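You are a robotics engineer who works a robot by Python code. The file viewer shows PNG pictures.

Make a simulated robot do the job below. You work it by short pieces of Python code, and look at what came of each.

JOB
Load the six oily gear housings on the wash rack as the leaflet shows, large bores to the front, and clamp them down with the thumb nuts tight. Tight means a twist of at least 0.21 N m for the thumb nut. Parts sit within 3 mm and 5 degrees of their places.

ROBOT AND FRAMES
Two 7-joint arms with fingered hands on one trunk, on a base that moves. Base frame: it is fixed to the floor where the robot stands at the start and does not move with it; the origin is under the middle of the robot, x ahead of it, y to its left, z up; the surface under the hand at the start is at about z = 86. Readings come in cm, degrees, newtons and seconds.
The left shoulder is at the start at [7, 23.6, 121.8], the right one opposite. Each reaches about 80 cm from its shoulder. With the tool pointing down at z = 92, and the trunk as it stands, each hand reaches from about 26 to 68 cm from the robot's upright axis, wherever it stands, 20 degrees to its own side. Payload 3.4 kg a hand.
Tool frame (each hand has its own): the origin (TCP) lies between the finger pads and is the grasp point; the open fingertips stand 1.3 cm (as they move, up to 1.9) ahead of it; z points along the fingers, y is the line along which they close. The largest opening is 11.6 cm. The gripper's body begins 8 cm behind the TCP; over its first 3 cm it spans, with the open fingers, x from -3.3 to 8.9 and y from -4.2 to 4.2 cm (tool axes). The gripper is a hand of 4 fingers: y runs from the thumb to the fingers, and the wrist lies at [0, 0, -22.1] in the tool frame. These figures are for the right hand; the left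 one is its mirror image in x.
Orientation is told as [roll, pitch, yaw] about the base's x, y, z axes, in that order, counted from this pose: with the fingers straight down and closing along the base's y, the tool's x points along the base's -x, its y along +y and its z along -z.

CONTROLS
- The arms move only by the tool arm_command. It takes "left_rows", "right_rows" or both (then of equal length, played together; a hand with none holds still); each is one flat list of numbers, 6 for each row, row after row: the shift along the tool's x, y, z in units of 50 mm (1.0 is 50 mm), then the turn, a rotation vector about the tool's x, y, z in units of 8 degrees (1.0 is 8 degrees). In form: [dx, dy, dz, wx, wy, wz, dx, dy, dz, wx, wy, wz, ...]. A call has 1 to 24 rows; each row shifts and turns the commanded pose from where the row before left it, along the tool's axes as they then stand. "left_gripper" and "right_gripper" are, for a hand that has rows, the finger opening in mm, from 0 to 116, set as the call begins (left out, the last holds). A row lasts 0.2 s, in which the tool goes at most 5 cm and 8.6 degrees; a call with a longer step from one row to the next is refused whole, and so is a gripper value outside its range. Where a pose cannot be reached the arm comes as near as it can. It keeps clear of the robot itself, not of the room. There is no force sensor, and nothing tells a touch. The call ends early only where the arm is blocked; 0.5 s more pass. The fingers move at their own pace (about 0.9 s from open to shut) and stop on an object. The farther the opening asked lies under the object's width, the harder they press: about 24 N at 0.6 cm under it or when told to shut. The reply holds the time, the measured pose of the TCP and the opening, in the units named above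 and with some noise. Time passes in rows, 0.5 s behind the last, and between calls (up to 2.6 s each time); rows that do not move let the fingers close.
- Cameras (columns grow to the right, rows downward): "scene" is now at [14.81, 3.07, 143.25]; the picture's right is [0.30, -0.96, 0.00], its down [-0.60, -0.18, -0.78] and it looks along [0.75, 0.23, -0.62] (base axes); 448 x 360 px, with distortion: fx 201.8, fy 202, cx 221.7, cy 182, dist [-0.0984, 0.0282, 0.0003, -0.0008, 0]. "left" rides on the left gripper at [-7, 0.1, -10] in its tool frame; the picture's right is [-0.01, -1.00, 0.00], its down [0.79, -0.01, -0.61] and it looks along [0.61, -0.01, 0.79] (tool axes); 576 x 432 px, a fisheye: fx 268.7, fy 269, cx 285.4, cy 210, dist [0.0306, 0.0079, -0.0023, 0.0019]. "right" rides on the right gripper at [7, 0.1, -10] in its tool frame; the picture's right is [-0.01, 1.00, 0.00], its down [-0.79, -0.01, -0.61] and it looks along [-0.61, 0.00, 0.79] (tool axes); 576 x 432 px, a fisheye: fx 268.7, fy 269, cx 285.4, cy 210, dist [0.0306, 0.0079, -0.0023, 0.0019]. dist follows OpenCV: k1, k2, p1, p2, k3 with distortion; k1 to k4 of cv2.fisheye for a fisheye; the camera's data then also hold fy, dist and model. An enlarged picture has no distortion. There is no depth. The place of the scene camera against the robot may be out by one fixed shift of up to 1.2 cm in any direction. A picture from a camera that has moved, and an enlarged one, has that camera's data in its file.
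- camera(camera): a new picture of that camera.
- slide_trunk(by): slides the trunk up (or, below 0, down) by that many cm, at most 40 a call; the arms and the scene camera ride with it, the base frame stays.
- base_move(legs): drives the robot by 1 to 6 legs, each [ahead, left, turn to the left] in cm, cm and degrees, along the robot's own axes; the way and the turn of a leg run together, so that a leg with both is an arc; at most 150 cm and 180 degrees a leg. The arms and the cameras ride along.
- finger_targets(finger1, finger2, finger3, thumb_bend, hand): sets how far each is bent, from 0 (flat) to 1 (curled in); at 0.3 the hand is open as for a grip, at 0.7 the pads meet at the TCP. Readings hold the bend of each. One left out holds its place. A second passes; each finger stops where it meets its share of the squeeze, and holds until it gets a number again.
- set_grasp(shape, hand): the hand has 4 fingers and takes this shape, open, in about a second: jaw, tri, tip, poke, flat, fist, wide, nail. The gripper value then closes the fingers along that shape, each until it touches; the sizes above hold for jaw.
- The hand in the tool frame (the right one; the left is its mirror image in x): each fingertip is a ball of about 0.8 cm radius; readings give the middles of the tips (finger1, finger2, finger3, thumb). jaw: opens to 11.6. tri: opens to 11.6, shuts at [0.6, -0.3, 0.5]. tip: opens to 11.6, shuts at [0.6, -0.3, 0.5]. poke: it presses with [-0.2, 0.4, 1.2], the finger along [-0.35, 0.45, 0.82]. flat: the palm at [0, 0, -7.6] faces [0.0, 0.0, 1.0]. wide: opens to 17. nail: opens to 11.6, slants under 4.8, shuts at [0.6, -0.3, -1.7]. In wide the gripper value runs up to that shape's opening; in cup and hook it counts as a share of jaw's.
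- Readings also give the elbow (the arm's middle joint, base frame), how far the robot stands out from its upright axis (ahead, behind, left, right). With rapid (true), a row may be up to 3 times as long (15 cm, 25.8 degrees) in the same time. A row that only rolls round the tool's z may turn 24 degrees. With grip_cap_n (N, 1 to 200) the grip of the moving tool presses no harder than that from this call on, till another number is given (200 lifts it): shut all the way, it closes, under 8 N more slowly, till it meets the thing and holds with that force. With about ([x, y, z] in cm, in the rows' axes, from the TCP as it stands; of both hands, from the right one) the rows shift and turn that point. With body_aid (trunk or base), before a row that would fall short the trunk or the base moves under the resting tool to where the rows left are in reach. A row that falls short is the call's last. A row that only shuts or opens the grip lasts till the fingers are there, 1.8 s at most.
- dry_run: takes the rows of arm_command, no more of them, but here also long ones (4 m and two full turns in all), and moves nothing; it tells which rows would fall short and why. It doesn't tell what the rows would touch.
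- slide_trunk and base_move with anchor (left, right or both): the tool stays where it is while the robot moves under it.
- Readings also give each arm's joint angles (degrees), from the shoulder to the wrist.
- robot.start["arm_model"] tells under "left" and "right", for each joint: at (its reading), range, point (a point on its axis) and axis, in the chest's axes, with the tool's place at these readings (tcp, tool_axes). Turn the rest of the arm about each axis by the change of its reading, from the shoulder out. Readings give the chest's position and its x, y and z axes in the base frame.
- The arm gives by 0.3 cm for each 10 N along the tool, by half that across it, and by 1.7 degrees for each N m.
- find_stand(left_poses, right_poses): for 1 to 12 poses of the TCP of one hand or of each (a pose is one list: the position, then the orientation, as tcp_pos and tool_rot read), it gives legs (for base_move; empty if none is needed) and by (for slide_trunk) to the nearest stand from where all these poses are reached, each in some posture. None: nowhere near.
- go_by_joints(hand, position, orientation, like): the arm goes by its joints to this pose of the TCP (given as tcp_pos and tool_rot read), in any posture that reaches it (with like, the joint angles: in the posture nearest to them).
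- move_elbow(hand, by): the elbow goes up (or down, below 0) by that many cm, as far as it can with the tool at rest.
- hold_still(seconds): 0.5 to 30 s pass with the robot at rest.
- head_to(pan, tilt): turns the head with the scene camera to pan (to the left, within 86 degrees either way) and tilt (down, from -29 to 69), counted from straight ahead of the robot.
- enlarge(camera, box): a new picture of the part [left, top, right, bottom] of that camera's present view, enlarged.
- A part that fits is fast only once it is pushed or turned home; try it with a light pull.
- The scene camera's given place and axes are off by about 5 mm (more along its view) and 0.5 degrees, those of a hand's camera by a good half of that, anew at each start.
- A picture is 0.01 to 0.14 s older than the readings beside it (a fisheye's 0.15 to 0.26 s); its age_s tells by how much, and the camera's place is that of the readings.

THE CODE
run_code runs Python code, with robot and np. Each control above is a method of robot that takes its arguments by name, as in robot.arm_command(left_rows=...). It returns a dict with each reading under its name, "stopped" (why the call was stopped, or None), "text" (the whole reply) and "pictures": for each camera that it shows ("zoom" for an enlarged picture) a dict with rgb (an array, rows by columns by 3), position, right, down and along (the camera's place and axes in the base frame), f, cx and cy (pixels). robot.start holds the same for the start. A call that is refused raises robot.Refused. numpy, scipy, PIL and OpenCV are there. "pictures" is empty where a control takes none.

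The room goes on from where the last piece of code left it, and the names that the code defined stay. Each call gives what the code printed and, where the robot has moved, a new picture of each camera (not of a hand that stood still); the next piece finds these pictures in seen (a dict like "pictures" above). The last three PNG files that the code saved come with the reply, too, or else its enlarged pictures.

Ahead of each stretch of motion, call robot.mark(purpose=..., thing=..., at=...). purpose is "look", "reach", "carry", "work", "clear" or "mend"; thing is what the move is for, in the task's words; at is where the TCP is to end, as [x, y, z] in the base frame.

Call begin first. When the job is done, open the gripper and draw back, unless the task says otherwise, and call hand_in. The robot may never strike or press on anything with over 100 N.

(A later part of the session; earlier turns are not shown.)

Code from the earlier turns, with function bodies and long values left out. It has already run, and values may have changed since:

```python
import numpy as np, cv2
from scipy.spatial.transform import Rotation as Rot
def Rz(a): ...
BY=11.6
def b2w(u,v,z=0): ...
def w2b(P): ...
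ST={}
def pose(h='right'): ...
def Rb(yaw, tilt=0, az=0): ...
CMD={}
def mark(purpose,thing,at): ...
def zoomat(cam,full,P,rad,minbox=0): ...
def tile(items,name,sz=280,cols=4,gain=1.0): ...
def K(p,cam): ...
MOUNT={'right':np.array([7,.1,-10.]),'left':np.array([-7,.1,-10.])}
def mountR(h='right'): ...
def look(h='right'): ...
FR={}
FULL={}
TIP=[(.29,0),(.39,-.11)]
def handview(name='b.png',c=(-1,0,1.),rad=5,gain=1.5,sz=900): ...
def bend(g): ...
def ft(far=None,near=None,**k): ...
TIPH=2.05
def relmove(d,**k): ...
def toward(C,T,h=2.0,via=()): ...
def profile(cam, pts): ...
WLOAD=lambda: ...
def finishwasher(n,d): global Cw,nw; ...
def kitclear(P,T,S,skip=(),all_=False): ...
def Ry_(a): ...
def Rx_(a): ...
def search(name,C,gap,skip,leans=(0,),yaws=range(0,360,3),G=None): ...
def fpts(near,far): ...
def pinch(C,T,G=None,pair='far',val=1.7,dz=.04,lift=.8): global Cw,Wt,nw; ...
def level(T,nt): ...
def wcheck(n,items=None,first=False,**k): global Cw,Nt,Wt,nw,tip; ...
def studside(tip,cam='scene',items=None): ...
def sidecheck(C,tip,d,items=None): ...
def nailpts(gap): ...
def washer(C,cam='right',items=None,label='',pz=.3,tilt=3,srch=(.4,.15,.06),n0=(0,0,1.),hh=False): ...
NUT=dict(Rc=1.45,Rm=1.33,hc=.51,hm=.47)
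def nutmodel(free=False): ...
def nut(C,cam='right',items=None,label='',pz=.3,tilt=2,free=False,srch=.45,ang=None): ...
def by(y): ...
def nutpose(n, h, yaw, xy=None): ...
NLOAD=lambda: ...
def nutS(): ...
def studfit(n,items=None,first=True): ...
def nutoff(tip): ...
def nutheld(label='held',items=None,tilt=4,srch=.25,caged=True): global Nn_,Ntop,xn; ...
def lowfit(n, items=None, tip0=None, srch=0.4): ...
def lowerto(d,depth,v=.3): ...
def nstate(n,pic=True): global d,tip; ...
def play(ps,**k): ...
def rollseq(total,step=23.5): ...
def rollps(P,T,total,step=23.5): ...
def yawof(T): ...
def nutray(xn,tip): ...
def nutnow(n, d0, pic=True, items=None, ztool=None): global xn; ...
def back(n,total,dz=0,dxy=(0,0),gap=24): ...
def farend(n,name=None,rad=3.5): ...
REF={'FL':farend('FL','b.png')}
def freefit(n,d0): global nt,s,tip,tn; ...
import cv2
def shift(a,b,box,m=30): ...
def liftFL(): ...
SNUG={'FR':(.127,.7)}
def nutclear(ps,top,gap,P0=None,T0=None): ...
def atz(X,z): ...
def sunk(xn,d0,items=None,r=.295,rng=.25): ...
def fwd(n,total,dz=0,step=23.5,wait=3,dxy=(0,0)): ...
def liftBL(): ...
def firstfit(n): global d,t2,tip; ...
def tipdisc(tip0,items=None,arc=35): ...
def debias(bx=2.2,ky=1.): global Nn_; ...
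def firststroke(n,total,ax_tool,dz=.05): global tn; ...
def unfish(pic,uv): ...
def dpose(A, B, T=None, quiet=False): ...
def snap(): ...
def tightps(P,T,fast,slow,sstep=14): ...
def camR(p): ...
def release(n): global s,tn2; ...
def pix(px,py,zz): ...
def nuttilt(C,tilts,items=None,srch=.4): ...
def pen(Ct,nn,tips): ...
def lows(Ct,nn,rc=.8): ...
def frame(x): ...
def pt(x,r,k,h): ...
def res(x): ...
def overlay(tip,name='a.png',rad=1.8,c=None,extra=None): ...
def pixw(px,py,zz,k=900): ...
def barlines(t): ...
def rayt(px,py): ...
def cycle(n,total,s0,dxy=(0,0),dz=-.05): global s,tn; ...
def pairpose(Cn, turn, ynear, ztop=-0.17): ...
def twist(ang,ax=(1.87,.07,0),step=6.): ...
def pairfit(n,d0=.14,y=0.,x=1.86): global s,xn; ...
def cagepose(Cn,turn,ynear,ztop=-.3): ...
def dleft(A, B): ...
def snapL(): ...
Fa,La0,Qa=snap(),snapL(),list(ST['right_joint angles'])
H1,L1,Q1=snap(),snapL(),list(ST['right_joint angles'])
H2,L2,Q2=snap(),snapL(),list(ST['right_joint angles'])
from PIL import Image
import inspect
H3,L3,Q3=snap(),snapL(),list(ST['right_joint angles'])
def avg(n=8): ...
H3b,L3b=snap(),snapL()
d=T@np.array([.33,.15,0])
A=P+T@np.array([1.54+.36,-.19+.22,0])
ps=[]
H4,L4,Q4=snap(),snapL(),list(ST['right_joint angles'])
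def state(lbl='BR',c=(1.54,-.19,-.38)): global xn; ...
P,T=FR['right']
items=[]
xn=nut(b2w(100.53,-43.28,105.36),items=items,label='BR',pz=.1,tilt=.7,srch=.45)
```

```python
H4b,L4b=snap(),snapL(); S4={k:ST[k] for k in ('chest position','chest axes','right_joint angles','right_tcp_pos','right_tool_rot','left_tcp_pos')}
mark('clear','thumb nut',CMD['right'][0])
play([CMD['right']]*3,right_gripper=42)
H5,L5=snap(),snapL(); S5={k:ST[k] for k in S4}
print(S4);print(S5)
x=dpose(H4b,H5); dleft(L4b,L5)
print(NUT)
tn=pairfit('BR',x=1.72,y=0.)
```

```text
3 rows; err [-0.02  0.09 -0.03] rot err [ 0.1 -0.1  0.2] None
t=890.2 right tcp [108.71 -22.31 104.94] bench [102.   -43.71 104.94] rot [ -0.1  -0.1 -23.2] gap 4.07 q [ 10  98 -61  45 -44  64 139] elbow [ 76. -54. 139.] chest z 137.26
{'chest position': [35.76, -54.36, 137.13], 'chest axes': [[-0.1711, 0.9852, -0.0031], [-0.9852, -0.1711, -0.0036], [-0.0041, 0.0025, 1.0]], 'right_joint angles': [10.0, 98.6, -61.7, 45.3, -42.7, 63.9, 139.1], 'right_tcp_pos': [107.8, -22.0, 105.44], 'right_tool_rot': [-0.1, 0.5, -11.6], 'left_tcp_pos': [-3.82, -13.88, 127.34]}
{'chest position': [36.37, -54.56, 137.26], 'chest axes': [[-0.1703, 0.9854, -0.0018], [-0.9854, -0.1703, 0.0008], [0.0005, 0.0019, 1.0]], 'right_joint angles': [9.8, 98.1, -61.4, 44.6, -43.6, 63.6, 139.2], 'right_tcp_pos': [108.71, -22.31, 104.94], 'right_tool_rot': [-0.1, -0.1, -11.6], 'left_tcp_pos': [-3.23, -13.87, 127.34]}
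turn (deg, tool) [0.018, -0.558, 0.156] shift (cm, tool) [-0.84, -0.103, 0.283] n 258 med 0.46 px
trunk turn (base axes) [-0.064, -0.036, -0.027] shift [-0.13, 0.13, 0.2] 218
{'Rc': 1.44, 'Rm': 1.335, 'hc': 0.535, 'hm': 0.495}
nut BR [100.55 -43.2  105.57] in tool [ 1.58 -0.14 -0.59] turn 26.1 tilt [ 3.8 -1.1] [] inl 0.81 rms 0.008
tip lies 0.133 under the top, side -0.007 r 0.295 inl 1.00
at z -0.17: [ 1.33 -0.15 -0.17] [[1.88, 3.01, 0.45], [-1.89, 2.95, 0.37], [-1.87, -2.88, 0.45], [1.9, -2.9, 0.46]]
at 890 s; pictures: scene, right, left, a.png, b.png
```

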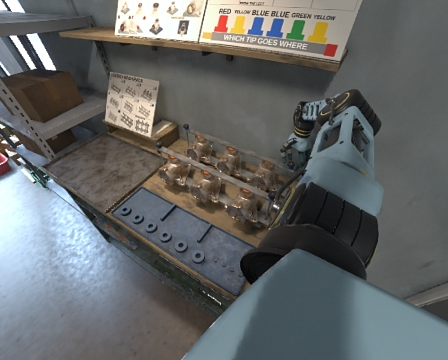

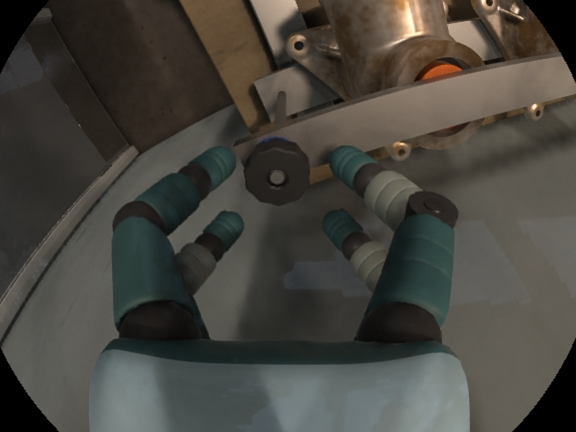

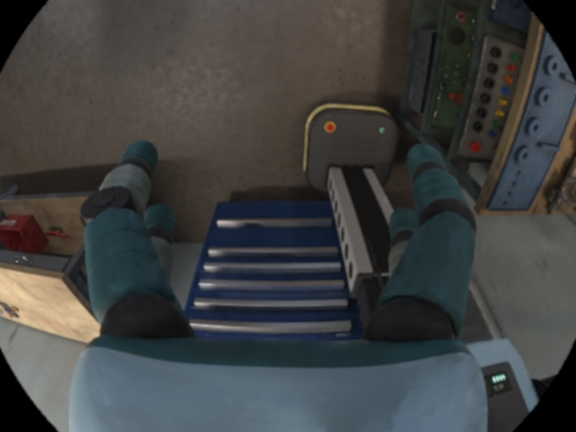

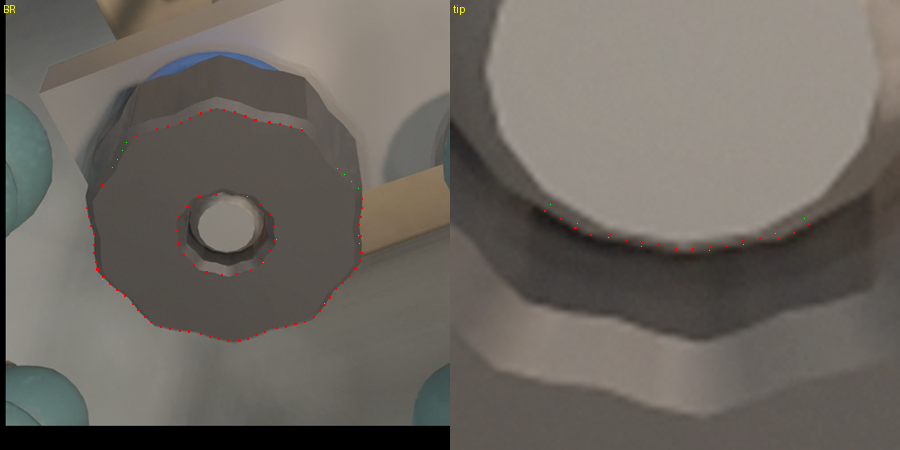

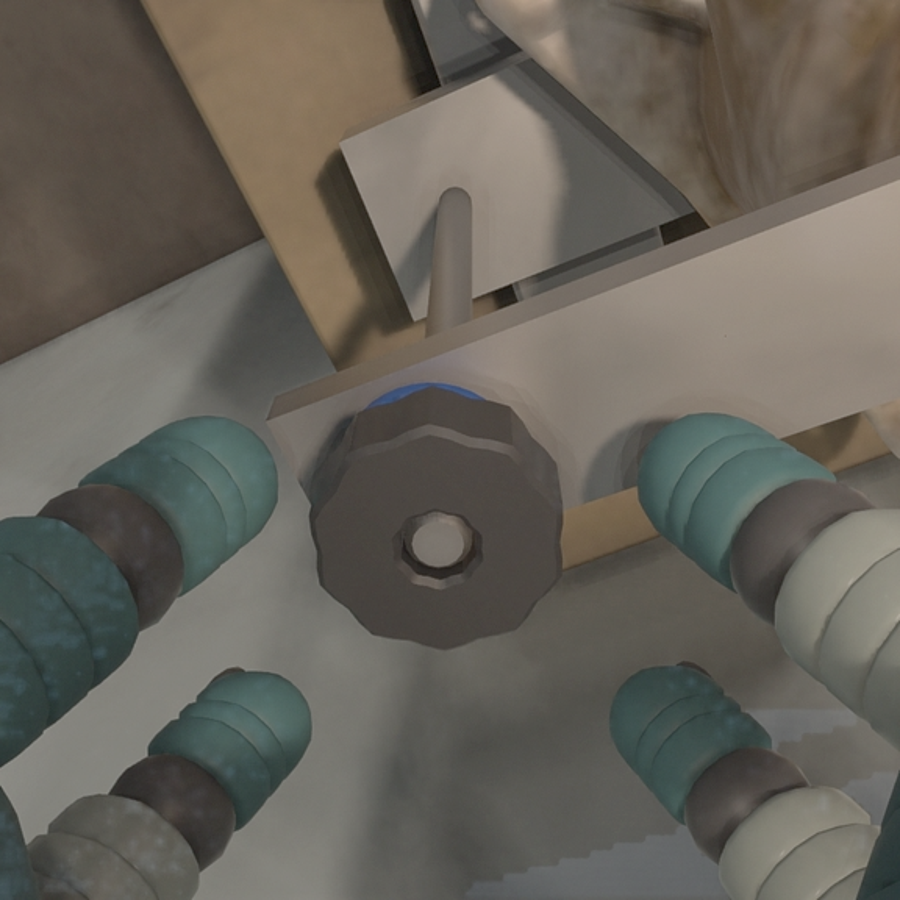

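```python
P,T=CMD['right']; P2=P+T@np.array([-.45,-.17,0])
mark('reach','thumb nut',P2); play([(P2,T)])
LOG=[]
def rec(tag):
    H=snap(); P,T=pose(); Pc,Tc=CMD['right']
    d=dict(tag=tag,H=H,cmd=(Pc.copy(),Tc.copy()),perr=Tc.T@(P-Pc),rerr=np.degrees(Rot.from_matrix(Tc.T@T).as_rotvec()),q=list(ST['right_joint angles']),cz=np.array(ST['chest axes'])[2],tips=np.array(ST['right_fingertips'])[[0,3]])
    look(); P,T=FR['right']; items=[]
    c=LOG[-1]['nut'][:3] if LOG else P+T@np.array([1.9,0,-.3])
    d['nut']=nut(np.r_[c[:2],105.25],items=items,label=tag,pz=.03,tilt=.15,srch=.35); d['it']=items
    if LOG:
        d['dp']=dpose(LOG[-1]['H'],H,quiet=True); Pp,Tp=LOG[-1]['cmd']
        dc=np.r_[np.degrees(Rot.from_matrix(Tp.T@Tc).as_rotvec()),Tc.T@(Pc-Pp)]
        d['acc']=LOG[-1]['acc']+d['dp']-dc
    else: d['acc']=np.zeros(6)
    print(tag,'give by pictures: turn',d['acc'][:3].round(2),'shift',d['acc'][3:].round(2),'| readings',d['rerr'].round(2),d['perr'].round(2),'chest',d['cz'],'tips',d['tips'].tolist(),'q7',d['q'][6]); LOG.append(d); return d
rec('open')
```

```text
1 rows; err [-0.05  0.22 -0.05] rot err [0.1 0.  0.1] None
t=890.9 right tcp [109.06 -22.45 104.92] bench [102.32 -43.92 104.92] rot [ -0.1   0.  -23.1] gap 4.07 q [ 10  97 -61  43 -44  64 138] elbow [ 76. -55. 139.] chest z 137.31
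nut open [100.54 -43.19 105.52] in tool [ 2.08  0.   -0.7 ] turn 26.1 tilt [ 3.9 -0.8] [] inl 0.82 rms 0.009
open give by pictures: turn [0. 0. 0.] shift [0. 0. 0.] | readings [0.1 0.  0.1] [0.13 0.18 0.05] chest [0. 0. 1.] tips [[1.88, 3.01, 0.45], [1.9, -2.9, 0.46]] q7 138.2
at 891 s; pictures: scene, right, 2146_zoom.png
```

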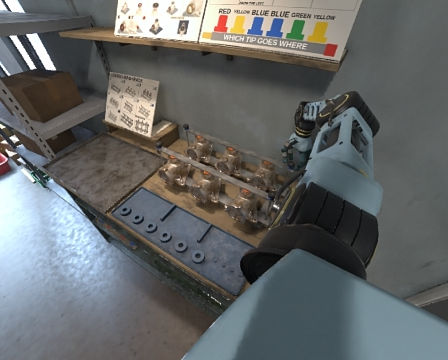

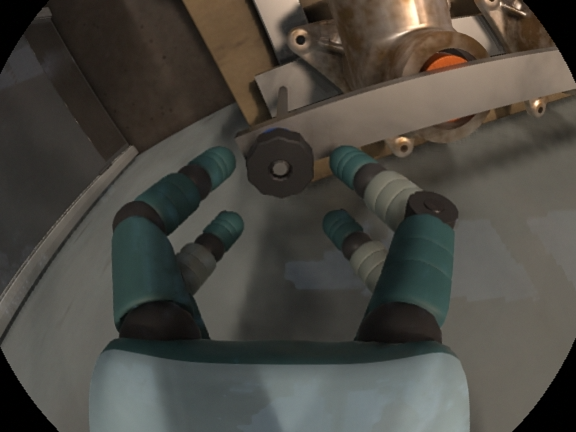

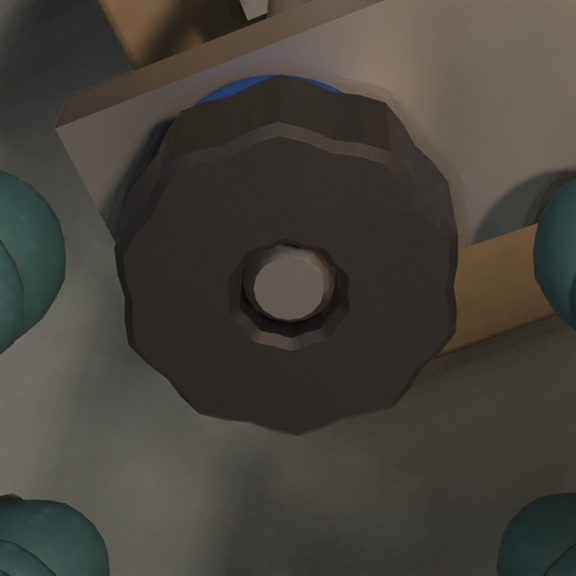

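```python
LOG[-1]['H']=snap()
mark('work','thumb nut',CMD['right'][0])
ft(finger1=.66,thumb_bend=.66); rec('pinch')
twist(3,ax=(1.9,0,0)); rec('3')
tile([d['it'][0] for d in LOG],'a.png',sz=420,gain=1.6)
```

```text
t=892.3 gap 1.81 bend [0.63, 0.56, 0.56, 0.65] tips [[1.88, 1.69, 0.55], [-1.89, 2.95, 0.37], [-1.87, -2.88, 0.45], [1.78, -1.64, 0.52]] None
nut pinch [100.74 -43.33 105.36] in tool [ 2.17  0.08 -0.25] turn 26.3 tilt [0.  0.1] [] inl 0.85 rms 0.010
pinch give by pictures: turn [-0.03  0.06  0.02] shift [-0.31 -0.11 -0.09] | readings [0.1 0.  0.1] [-0.16  0.16 -0.14] chest [0. 0. 1.] tips [[1.88, 1.69, 0.55], [1.78, -1.64, 0.52]] q7 138.0
1 rows; err [0.26 0.1  0.2 ] rot err [ 0.1 -0.  -0.1] None
t=895.7 right tcp [109.36 -22.6  105.17] bench [102.58 -44.13 105.17] rot [ -0.1   0.  -25.9] gap 1.88 q [ 10  98 -61  42 -43  65 140] elbow [ 76. -54. 138.] chest z 137.23
nut 3 [100.71 -43.29 105.25] in tool [ 2.26 -0.   -0.13] turn 26.3 tilt [-0.   0.1] [] inl 0.84 rms 0.010
3 give by pictures: turn [-0.2   0.17 -0.06] shift [-0.49 -0.03 -0.71] | readings [ 0.1 -0.  -0.1] [-0.19  0.2  -0.2 ] chest [0. 0. 1.] tips [[1.86, 1.69, 0.45], [1.78, -1.64, 0.52]] q7 140.5
at 898 s; pictures: scene, right, a.png
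```

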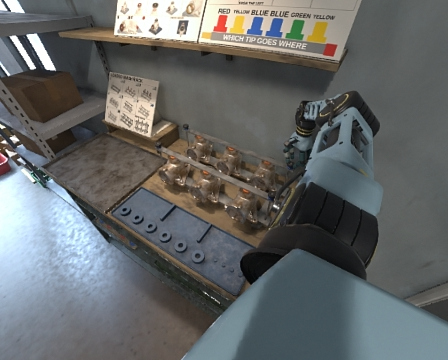

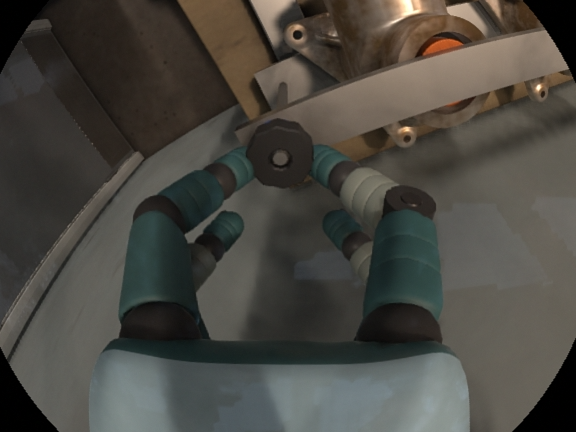

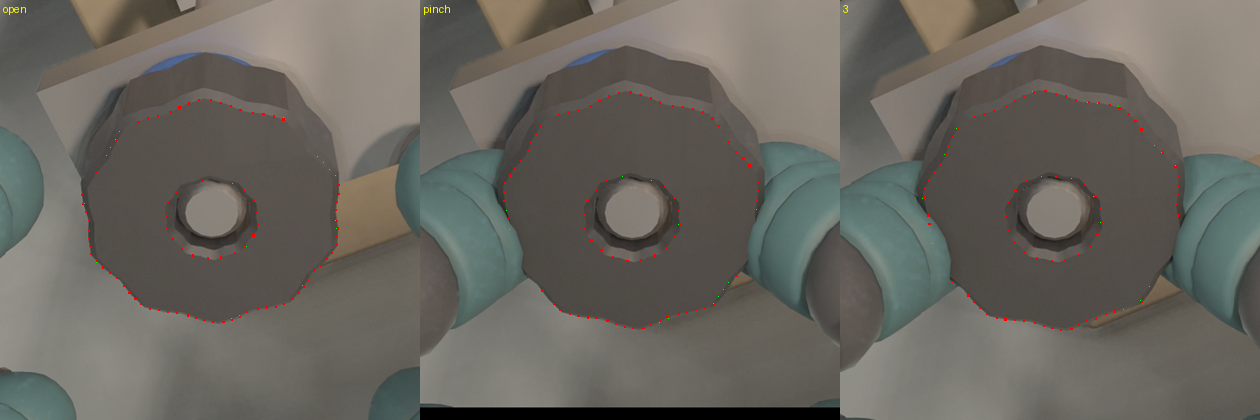

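```python
robot.head_to
FULL['scene']=robot.camera(camera='scene')['pictures']['scene']
ims=[]
for c,r in (((100.6,-43.3,104.8),4.5),((81.0,-42.4,104.3),3.0),((83.7,13.7,104.3),4.)):
    z=zoomat('scene',FULL['scene'],b2w(*c),r)
    ims.append(cv2.resize((255*(z['rgb']/255.)**(1/1.7)).astype(np.uint8),(600,600),interpolation=cv2.INTER_CUBIC))
Image.fromarray(np.hstack(ims)).save('a.png')
handview('b.png',c=(1.9,0,.3),rad=3.2,gain=1.8)
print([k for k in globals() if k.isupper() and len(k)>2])
```

```text
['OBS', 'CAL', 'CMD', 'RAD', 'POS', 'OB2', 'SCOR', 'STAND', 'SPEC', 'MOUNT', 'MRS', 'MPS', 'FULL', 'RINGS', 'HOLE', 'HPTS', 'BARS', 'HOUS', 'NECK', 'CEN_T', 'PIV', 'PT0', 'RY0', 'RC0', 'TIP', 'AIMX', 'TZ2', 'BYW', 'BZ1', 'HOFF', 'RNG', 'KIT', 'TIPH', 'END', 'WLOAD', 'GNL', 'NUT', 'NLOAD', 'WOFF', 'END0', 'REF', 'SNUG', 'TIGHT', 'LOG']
at 904 s; pictures: a.png, b.png
```

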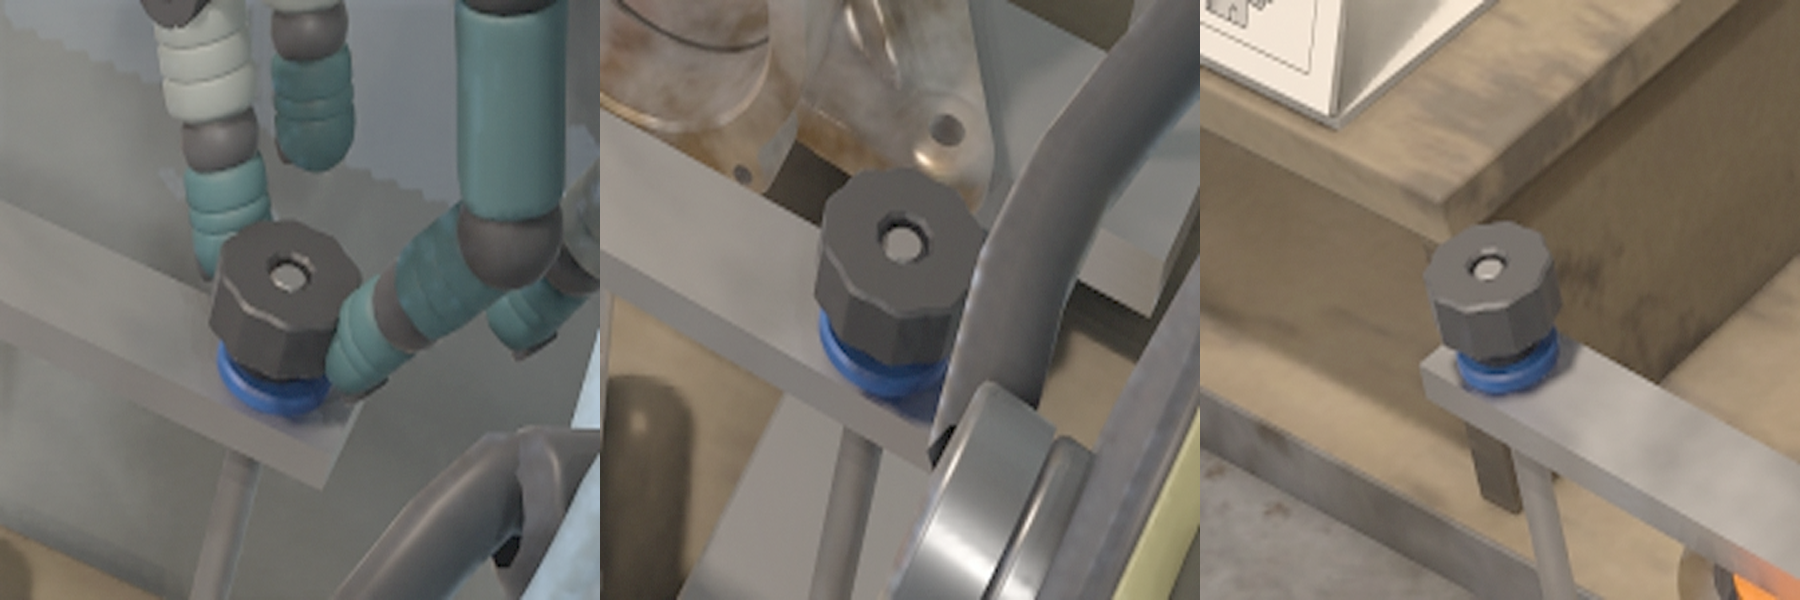

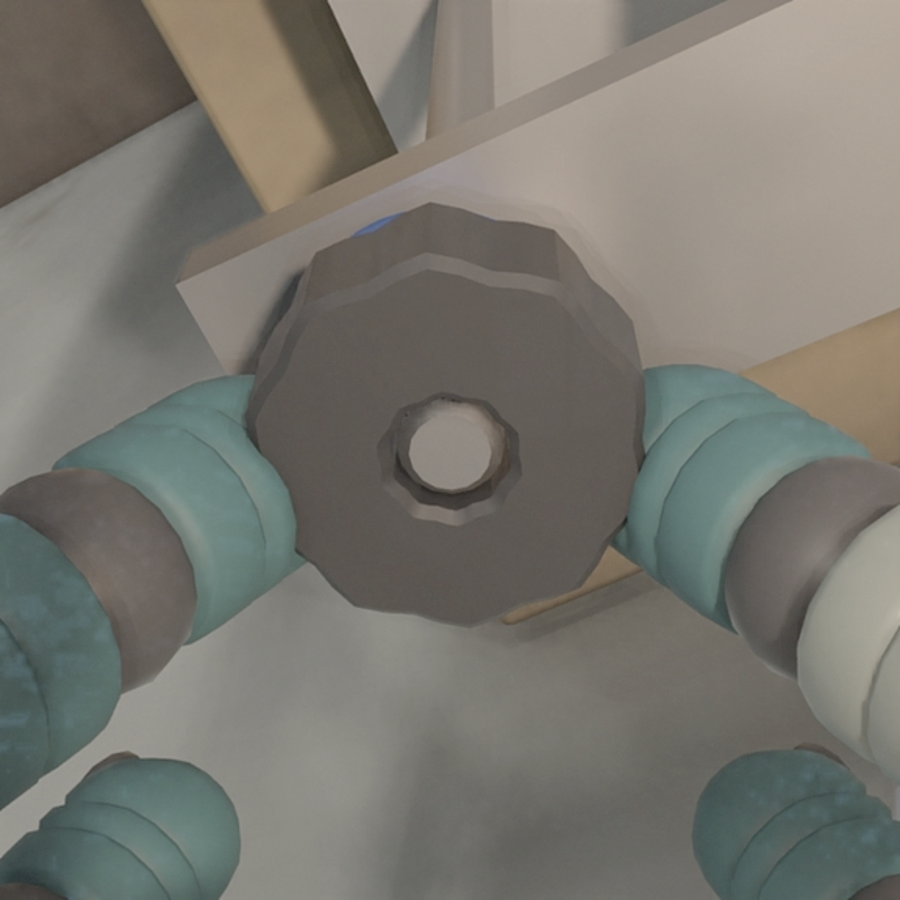

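```python
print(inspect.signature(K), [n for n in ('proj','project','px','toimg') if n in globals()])
z=zoomat('scene',FULL['scene'],b2w(100.6,-43.3,104.8),3.5); zc=K(z,'scene')
def pj(X):
    d=np.atleast_2d(X)-np.array(zc['position']); a=d@np.array(zc['along'])
    return np.c_[zc['cx']+zc['f']*(d@np.array(zc['right']))/a, zc['cy']+zc['f']*(d@np.array(zc['down']))/a], zc['f']/a
P,T=FR['right']; tips=P+np.array(ST['right_fingertips'])@T.T
im=(255*(z['rgb']/255.)**(1/1.7)).astype(np.uint8); sc=1000/im.shape[1]; im=cv2.resize(im,None,fx=sc,fy=sc,interpolation=cv2.INTER_CUBIC)
p,s_=pj(tips)
for a,b in zip(p,s_): cv2.circle(im,tuple(((a+.5)*sc).astype(int)),int(.8*b*sc),(255,0,0),1)
C=LOG[-1]['nut'][:3]; an=np.radians(np.arange(0,360,6))
for dz,r,col in ((0,1.44,(255,255,0)),(-1.3,1.44,(0,255,0))):
    q,_=pj(C+np.c_[r*np.cos(an),r*np.sin(an),dz+0*an])
    for a in q: cv2.circle(im,tuple(((a+.5)*sc).astype(int)),1,col,-1)
Image.fromarray(im).save('a.png'); print(w2b(P),w2b(C),p*sc,s_*sc, w2b(np.array(zc['position'])))
print(SNUG,NLOAD,REF.keys() if isinstance(REF,dict) else type(REF),TIP,TIPH)
```

```text
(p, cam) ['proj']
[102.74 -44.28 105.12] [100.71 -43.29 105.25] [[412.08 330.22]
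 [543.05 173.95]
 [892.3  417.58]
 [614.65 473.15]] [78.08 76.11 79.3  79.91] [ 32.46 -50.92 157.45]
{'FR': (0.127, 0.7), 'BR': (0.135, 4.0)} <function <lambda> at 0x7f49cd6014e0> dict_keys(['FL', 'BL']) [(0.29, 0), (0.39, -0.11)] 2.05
at 907 s; pictures: a.png
```

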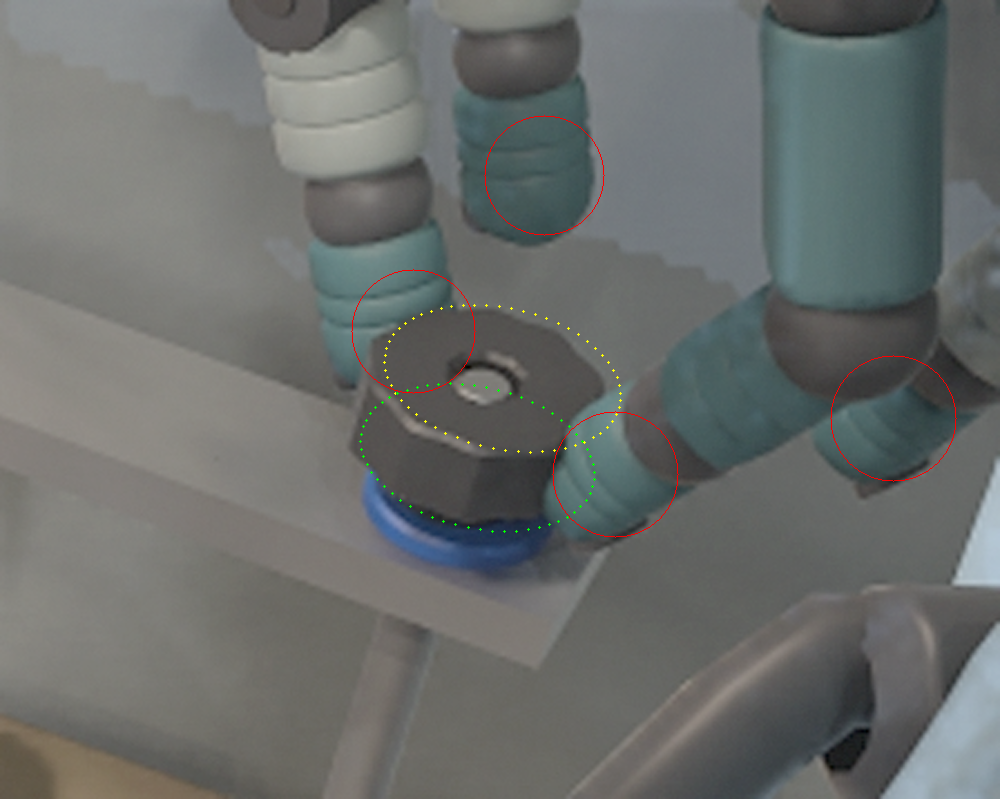

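```python
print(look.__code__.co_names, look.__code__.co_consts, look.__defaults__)
def avg(n=12,show=True):
    E=[]; Pc,Tc=CMD['right']
    for i in range(n):
        look(); P,T=FR['right']; E.append(np.r_[np.degrees(Rot.from_matrix(Tc.T@T).as_rotvec()),Tc.T@(P-Pc)])
    E=np.array(E)
    if show: print(E.round(2))
    print('mean turn',E.mean(0)[:3].round(2).tolist(),'shift',E.mean(0)[3:].round(2).tolist(),'sd',E.std(0).round(2).tolist()); return E.mean(0)
e=avg(12)
```

```text
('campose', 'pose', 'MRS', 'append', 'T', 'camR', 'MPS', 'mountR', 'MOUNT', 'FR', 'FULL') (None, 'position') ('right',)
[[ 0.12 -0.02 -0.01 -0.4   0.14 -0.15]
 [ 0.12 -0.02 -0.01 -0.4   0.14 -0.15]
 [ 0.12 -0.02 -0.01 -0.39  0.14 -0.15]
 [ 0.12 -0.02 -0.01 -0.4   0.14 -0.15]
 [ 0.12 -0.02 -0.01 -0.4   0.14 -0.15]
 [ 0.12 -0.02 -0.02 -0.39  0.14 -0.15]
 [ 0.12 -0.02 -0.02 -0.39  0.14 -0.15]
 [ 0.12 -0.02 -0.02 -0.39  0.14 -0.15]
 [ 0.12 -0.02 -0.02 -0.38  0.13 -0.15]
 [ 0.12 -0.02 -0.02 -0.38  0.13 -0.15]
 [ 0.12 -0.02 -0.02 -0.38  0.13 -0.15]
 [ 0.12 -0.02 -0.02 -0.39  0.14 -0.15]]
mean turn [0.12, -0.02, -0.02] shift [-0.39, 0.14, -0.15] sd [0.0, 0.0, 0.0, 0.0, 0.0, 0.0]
at 917 s; pictures: none, as the robot has not moved
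```

```python
import time
np.set_printoptions(precision=4,suppress=True)
box=[235,105,325,195]
def zz(): return robot.enlarge(camera='right',box=box)['pictures']['zoom']['rgb']
def sim(a,b):
    g=lambda x:cv2.GaussianBlur(np.log(cv2.cvtColor(x,cv2.COLOR_RGB2GRAY).astype(np.float32)+8),(0,0),1.2)
    hp=lambda x:x-cv2.GaussianBlur(x,(0,0),8)
    return hp(g(a)),hp(g(b))
Z0=zz(); Hs0=snap(); c0=np.array(ST['chest axes'])[2]; p0=np.array(ST['right_tcp_pos']); print(c0,p0,ST['chest position'])
zs0=zoomat('scene',FULL['scene'],b2w(100.6,-43.3,104.8),3.5)['rgb']
P,T=CMD['right']; mark('work','thumb nut',P+[0,0,.5]); r=play([(P+[0,0,.5],T)]); Z1=zz(); Hs1=snap(); print(np.array(ST['chest axes'])[2],np.array(ST['right_tcp_pos'])-p0,ST['chest position'],ST['right_fingertips'])
for i in range(4): Z2=zz()
Hs2=snap(); zs1=zoomat('scene',FULL['scene'],b2w(100.6,-43.3,104.8),3.5)['rgb']
G=lambda x:(255*(x/255.)**(1/1.7)).astype(np.uint8)
Image.fromarray(np.hstack([G(Z0),G(Z1),G(Z2)])).save('a.png'); Image.fromarray(np.hstack([G(zs0),G(zs1)])).resize((zs0.shape[1]*3,int(zs0.shape[0]*1.5)),Image.BICUBIC).save('b.png')
```

```text
[0.0017 0.0014 1.    ] [109.36 -22.6  105.17] [36.46, -54.65, 137.23]
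1 rows; err [ 0.2812 -0.0779  0.1315] rot err [ 0.1 -0.2  0.1] None
t=922.4 right tcp [109.42 -22.77 105.6 ] bench [102.6066 -44.3069 105.6   ] rot [ -0.1  -0.2 -26.1] gap 1.85 q [ 10  99 -62  44 -42  64 141] elbow [ 76. -54. 139.] chest z 137.22
[0.002  0.0015 1.    ] [ 0.06 -0.17  0.43] [36.5, -54.63, 137.22] [[1.91, 1.71, 0.64], [-1.89, 2.95, 0.37], [-1.87, -2.88, 0.45], [1.78, -1.64, 0.52]]
at 927 s; pictures: scene, right, a.png, b.png
```

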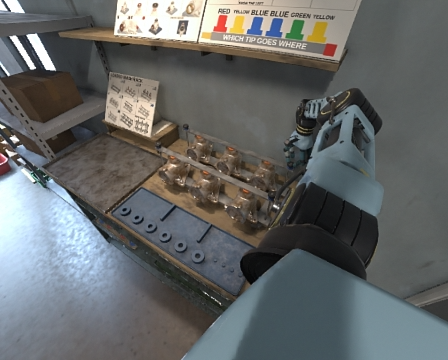

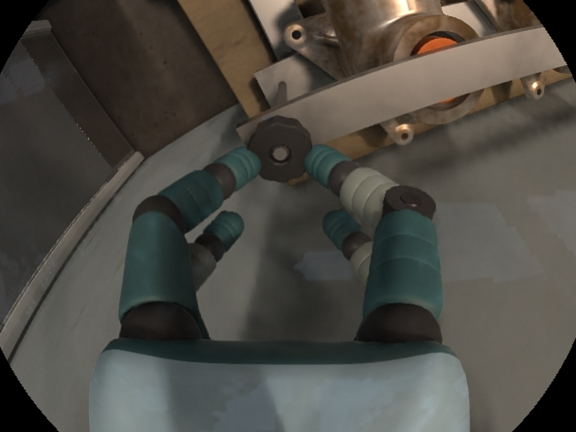

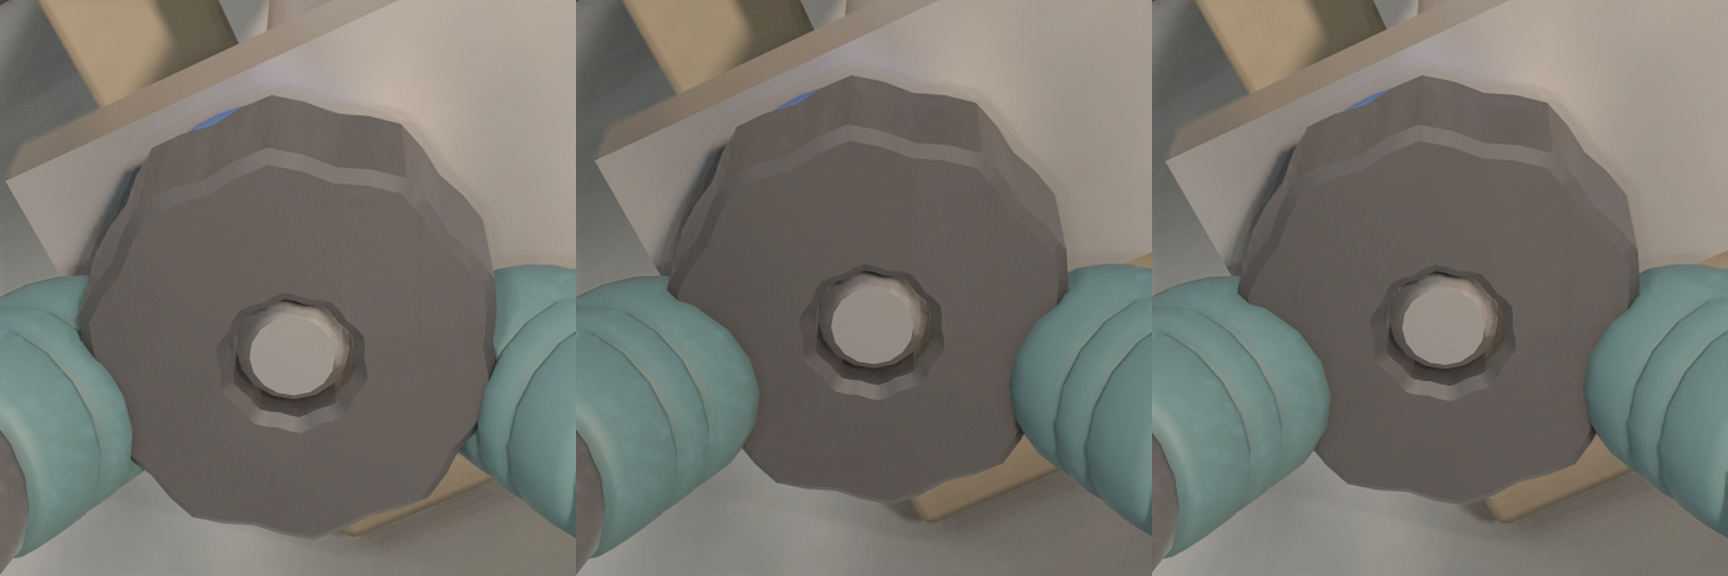

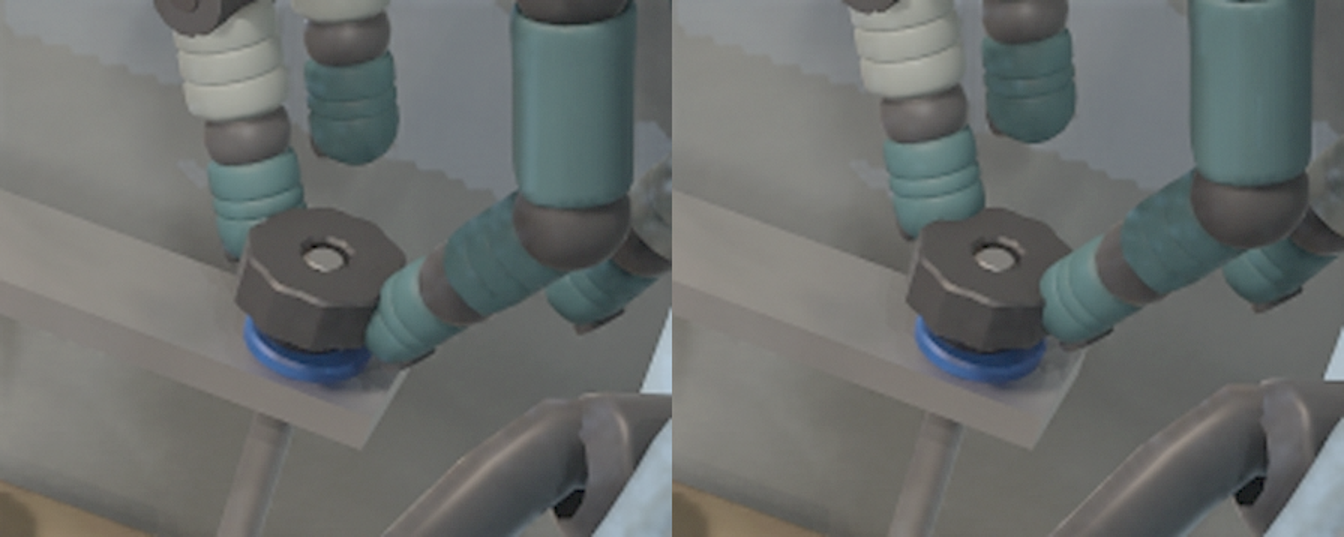

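```python
Zs=[zz().astype(np.float32).mean(2) for i in range(8)]
print(Zs[0].shape)
Zs=[z*Zs[0].mean()/z.mean() for z in Zs]
sd=np.std([cv2.GaussianBlur(z,(0,0),1) for z in Zs],0)
Image.fromarray(np.hstack([np.clip(Zs[0]*1.6,0,255),np.clip(sd*80,0,255)]).astype(np.uint8)).save('a.png')
print(sd.mean(),sd.max())
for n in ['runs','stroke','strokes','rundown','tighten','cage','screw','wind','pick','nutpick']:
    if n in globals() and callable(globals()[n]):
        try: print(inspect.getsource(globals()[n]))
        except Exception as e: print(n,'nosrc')
import types
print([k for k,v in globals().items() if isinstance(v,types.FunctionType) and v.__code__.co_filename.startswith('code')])
import linecache
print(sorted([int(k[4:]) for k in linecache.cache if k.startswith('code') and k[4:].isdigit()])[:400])
```

```text
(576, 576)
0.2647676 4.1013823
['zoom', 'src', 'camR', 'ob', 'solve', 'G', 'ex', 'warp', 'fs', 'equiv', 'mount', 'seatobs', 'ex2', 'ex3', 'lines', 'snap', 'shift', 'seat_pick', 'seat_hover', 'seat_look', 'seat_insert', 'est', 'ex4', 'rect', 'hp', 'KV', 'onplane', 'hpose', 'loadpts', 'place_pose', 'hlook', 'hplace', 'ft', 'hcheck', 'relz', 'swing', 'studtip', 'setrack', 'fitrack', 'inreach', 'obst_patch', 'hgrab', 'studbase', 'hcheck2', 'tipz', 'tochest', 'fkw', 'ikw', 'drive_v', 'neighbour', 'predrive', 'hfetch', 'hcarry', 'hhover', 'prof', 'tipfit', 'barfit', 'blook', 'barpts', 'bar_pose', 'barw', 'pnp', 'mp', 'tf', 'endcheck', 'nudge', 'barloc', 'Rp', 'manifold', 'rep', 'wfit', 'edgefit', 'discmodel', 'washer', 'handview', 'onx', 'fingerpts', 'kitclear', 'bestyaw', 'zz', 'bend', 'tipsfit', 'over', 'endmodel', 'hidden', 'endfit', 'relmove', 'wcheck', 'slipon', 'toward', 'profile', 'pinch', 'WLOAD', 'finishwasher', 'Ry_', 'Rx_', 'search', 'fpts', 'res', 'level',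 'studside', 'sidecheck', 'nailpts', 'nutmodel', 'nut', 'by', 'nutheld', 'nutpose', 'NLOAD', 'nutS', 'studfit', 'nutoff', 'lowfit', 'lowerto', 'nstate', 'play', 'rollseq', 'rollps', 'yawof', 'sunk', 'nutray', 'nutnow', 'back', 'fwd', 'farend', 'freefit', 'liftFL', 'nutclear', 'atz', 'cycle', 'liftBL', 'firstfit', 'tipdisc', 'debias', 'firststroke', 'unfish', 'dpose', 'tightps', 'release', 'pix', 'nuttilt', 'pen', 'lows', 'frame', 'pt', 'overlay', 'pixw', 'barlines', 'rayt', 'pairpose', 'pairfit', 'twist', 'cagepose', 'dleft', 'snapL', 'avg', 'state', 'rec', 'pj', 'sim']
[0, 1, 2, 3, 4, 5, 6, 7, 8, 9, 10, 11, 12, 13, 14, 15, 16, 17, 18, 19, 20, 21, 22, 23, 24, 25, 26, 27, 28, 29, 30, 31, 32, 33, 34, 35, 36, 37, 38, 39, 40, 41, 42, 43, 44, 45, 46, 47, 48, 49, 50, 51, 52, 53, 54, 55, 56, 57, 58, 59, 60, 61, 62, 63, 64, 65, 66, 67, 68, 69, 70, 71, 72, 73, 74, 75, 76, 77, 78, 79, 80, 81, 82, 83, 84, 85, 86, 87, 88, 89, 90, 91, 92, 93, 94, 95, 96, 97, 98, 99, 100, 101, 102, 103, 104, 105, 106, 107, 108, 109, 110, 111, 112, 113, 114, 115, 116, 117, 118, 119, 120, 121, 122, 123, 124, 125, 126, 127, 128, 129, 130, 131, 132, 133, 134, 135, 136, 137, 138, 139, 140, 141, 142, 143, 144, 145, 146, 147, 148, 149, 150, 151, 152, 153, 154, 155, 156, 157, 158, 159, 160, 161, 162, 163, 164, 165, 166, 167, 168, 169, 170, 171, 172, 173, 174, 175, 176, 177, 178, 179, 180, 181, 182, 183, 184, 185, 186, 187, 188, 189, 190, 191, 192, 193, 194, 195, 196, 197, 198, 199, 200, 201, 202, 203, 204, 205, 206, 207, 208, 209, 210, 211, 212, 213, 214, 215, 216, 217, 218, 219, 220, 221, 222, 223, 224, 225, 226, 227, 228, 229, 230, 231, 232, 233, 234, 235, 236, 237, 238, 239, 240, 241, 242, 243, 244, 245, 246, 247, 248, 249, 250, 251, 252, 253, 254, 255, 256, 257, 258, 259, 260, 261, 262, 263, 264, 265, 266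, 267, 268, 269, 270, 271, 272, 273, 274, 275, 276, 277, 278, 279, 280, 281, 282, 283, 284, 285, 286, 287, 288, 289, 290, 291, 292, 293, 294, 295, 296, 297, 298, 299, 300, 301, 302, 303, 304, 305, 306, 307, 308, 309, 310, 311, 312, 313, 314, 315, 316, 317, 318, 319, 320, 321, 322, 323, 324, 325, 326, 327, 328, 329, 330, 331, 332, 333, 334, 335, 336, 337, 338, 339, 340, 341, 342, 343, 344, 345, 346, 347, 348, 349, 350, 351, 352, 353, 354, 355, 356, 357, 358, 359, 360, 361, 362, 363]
at 935 s; pictures: a.png
```

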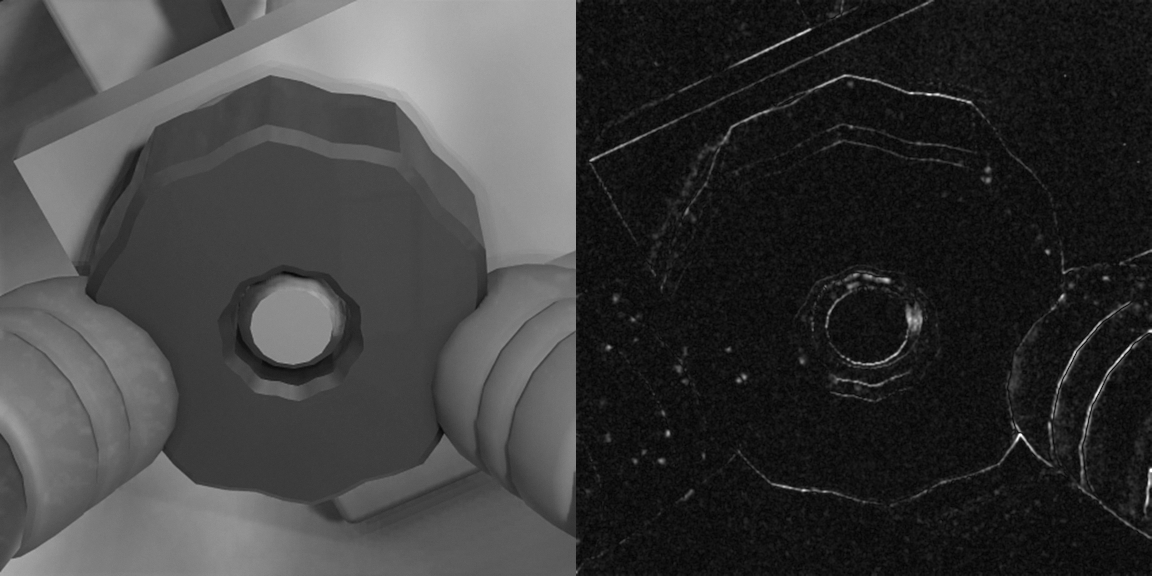

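```python
def ecc(a,b,mask):
    g=lambda x:cv2.GaussianBlur(np.log(cv2.cvtColor(x,cv2.COLOR_RGB2GRAY).astype(np.float32)+8),(0,0),1.5)
    A,B=g(a),g(b); W=np.eye(2,3,dtype=np.float32)
    cc,W=cv2.findTransformECC(A,B,W,cv2.MOTION_AFFINE,(3,200,1e-7),mask,1)
    c=np.array([290,320,1.]); return (W@c-c[:2]).round(2), round(float(np.sqrt(np.linalg.det(W[:,:2]))),5), round(float(np.degrees((W[1,0]-W[0,1])/2)),3), round(cc,4)
m=np.zeros((576,576),np.uint8); m[60:260,100:490]=255; m[260:520,195:420]=255
Z3=zz()
print('Z1->Z2',ecc(Z1,Z2,m)); print('Z2->Z3',ecc(Z2,Z3,m))
print(r['pictures'].keys(), {k:v for k,v in r['pictures']['right'].items() if k in('age_s',)})
a=r['pictures']['right']['rgb']; 
up=lambda x:cv2.resize(x[105:195,235:325],(576,576),interpolation=cv2.INTER_CUBIC)
print('reply->Hs1',ecc(up(a),up(Hs1['rgb']),m)); print('Hs1->Hs2',ecc(up(Hs1['rgb']),up(Hs2['rgb']),m))
```

```text
Z1->Z2 (array([-4.69,  0.72]), 1.00255, -0.227, 0.9993)
Z2->Z3 (array([-0.2 , -0.39]), 0.99997, -0.033, 0.9997)
Traceback (most recent call last):
  File "code367", line 9, in <module>
    print(r['pictures'].keys(), {k:v for k,v in r['pictures']['right'].items() if k in('age_s',)})
                                                ~~~~~~~~~~~~~^^^^^^^^^
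KeyError: 'right'
at 938 s; pictures: 2198_zoom.png
```

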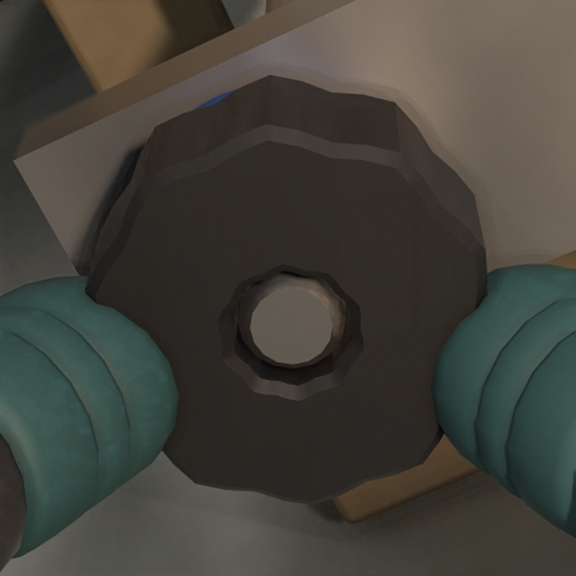

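```python
from scipy.optimize import least_squares
from scipy.sparse import lil_matrix
def fishproj(p,d):
    r=np.hypot(d[...,0],d[...,1]); th=np.arctan2(r,d[...,2]); k=p['dist']; td=th*(1+k[0]*th**2+k[1]*th**4+k[2]*th**6+k[3]*th**8); s=td/np.maximum(r,1e-9)
    return np.stack([p['cx']+p['f']*d[...,0]*s,p['cy']+p['fy']*d[...,1]*s],-1)
HM=np.zeros((432,576),np.uint8); cv2.circle(HM,(285,210),300,255,-1); HM[:4]=0; HM[-4:]=0; HM[:,:4]=0; HM[:,-4:]=0
cv2.fillPoly(HM,[np.array([[75,432],[100,200],[205,135],[245,110],[320,110],[365,135],[470,190],[485,432]])],0)
def prep(p):
    x=np.log(cv2.cvtColor(p['rgb'],cv2.COLOR_RGB2GRAY).astype(np.float32)+10); x=cv2.GaussianBlur(x,(0,0),.7); h=x-cv2.GaussianBlur(x,(0,0),6); return np.clip(128+400*h,0,255).astype(np.uint8)
UV=np.stack(np.meshgrid(np.arange(576.),np.arange(432.)),-1).reshape(-1,2)
def trackto(A,B,pa,flow=None):
    # B is turned into A's direction of view first
    da=unfish(A,UV)@camR(A).T; mp_=fishproj(B,da@camR(B)).reshape(432,576,2).astype(np.float32)
    b=cv2.remap(prep(B),mp_[...,0],mp_[...,1],cv2.INTER_CUBIC,borderValue=128); a=prep(A); pa=pa.astype(np.float32).reshape(-1,1,2)
    q0=pa.copy() if flow is None else (pa+flow.reshape(-1,1,2)).astype(np.float32); kw=dict(winSize=(13,13),maxLevel=1 if flow is not None else 2,flags=cv2.OPTFLOW_USE_INITIAL_FLOW,criteria=(3,40,.003))
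    q,ok,er=cv2.calcOpticalFlowPyrLK(a,b,pa,q0.copy(),**kw); bk,ok2,_=cv2.calcOpticalFlowPyrLK(b,a,q,pa.copy(),**kw)
    good=(ok[:,0]==1)&(ok2[:,0]==1)&(np.linalg.norm(bk-pa,axis=2)[:,0]<.15)&(er[:,0]<9)
    pb=fishproj(B,(unfish(A,q[:,0])@camR(A).T)@camR(B)); ii=np.clip(np.round(pb).astype(int),0,[575,431]); good&=HM[ii[:,1],ii[:,0]]>0
    return pb,good
def depth0(A,pa):
    o=w2b(np.array(A['position'])); d=np.array([w2b(x) for x in unfish(A,pa)@camR(A).T]); dz=np.minimum(d[:,2],-.02); X=o+d*((94-o[2])/dz)[:,None]; t=(94-o[2])/dz
    t=np.where(X[:,1]<-49,(0-o[2])/dz,t); t=np.minimum(t,np.where(d[:,0]>.02,(114.25-o[0])/np.maximum(d[:,0],.02),999)); return np.minimum(t,250)
def ba(pics,links,show=True):
    pts=[]; obs=[]
    for i,js in links.items():
        A=pics[i]; pa=cv2.goodFeaturesToTrack(prep(A),260,.01,7,mask=cv2.erode(HM,np.ones((11,11))))[:,0]; t=depth0(A,pa); n0=len(pts); dc=unfish(A,pa)
        for k in range(len(pa)): pts.append((i,dc[k],1/t[k]))
        for j in js:
            B=pics[j]; X=A['position']+(dc@camR(A).T)*t[:,None]; fl=fishproj(A,(X-B['position'])@camR(A))-pa
            pb,g=trackto(A,B,pa,fl); db=unfish(B,pb)
            obs+=[(n0+k,j,db[k]) for k in np.where(g)[0]]
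    pi=np.array([o[0] for o in obs]); pj_=np.array([o[1] for o in obs]); db=np.array([o[2] for o in obs]); hi=np.array([p[0] for p in pts]); dc=np.array([p[1] for p in pts]); r0=np.array([p[2] for p in pts]); N=len(pics)
    R0=np.array([camR(p) for p in pics]); O0=np.array([p['position'] for p in pics])
    def un(x): c=x[:6*N].reshape(N,6); return Rot.from_rotvec(np.radians(c[:,:3])).as_matrix()@R0,O0+c[:,3:],c
    def res(x):
        R,O,c=un(x); rho=x[6*N:]*r0; h=hi[pi]; d=np.einsum('nij,nj->ni',R[h],dc[pi])+(O[h]-O[pj_])*rho[pi][:,None]; d=np.einsum('nji,nj->ni',R[pj_],d); d/=np.linalg.norm(d,axis=1)[:,None]
        return np.r_[((d-db)*270/.12).ravel(),(c/[.5,.5,.5,.25,.25,.25]).ravel(),(x[6*N:]-1)/.7]
    S=lil_matrix((3*len(obs)+6*N+len(pts),6*N+len(pts)),dtype=int)
    for k in range(len(obs)):
        for c_ in (hi[pi[k]],pj_[k]): S[3*k:3*k+3,6*c_:6*c_+6]=1
        S[3*k:3*k+3,6*N+pi[k]]=1
    for k in range(6*N+len(pts)): S[3*len(obs)+k,k]=1
    x=np.r_[np.zeros(6*N),np.ones(len(pts))]
    for fs_ in (5,1.5): x=least_squares(res,x,jac_sparsity=S,loss='cauchy',f_scale=fs_,x_scale='jac',max_nfev=40).x
    R,O,c=un(x); e=np.linalg.norm(res(x)[:3*len(obs)].reshape(-1,3),axis=1)*.12
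    if show: print('obs',len(obs),'median %.3f px'%np.median(e),[int(((pj_==j)&(e<.3)).sum()) for j in range(N)])
    Tm=R@mountR('right').T; return O-Tm@MOUNT['right'],Tm
t0=time.time()
names=['Fa','H1','H2','H3','H4b','H5','open','pinch','3','pull']; pics=[Fa,H1,H2,H3b,H4b,H5,LOG[0]['H'],LOG[1]['H'],Hs0,Hs2]
links={0:[1,2],1:[2],2:[0,1,3],3:[2,4,5,6],4:[3,5],5:[3,4,6,7],6:[3,5,7,8,9],8:[3,6,7,9]}
Pb,Tb=ba(pics,links); print(time.time()-t0)
cy=[32.6,32.6,20.6,-3.4,-11.4,-11.4,-11.4,-11.4,-14.4,-14.4]; y0=yawof(LOG[0]['cmd'][1])+BY; print(y0)
for n,P_,T_,y in zip(names,Pb,Tb,cy):
    Tc=Rb(y+(y0+11.4)-BY); print(n,np.degrees(Rot.from_matrix(Tc.T@T_).as_rotvec()).round(2),w2b(P_).round(2))
```

```text
obs 2912 median 0.250 px [71, 248, 160, 217, 97, 206, 220, 260, 73, 164]
3.1142518520355225
-11.402401626290215
Fa [0.13 0.08 0.04] [102.34 -42.57 104.9 ]
H1 [0.25 0.13 0.05] [102.09 -42.54 105.23]
H2 [ 0.11  0.11 -0.13] [102.27 -42.87 105.15]
H3 [-0.14 -0.11  0.19] [102.09 -43.51 104.97]
H4b [ 0.17  0.48 -0.05] [101.27 -43.22 105.22]
H5 [ 0.19 -0.04  0.04] [102.02 -43.67 105.01]
open [0.17 0.   0.06] [102.45 -44.01 104.87]
pinch [0.19 0.05 0.08] [102.68 -44.22 105.01]
3 [ 0.1  -0.02  0.05] [102.74 -44.27 105.17]
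pull [-0.05 -0.17  0.32] [102.69 -44.25 105.75]
at 938 s; pictures: none, as the robot has not moved
```

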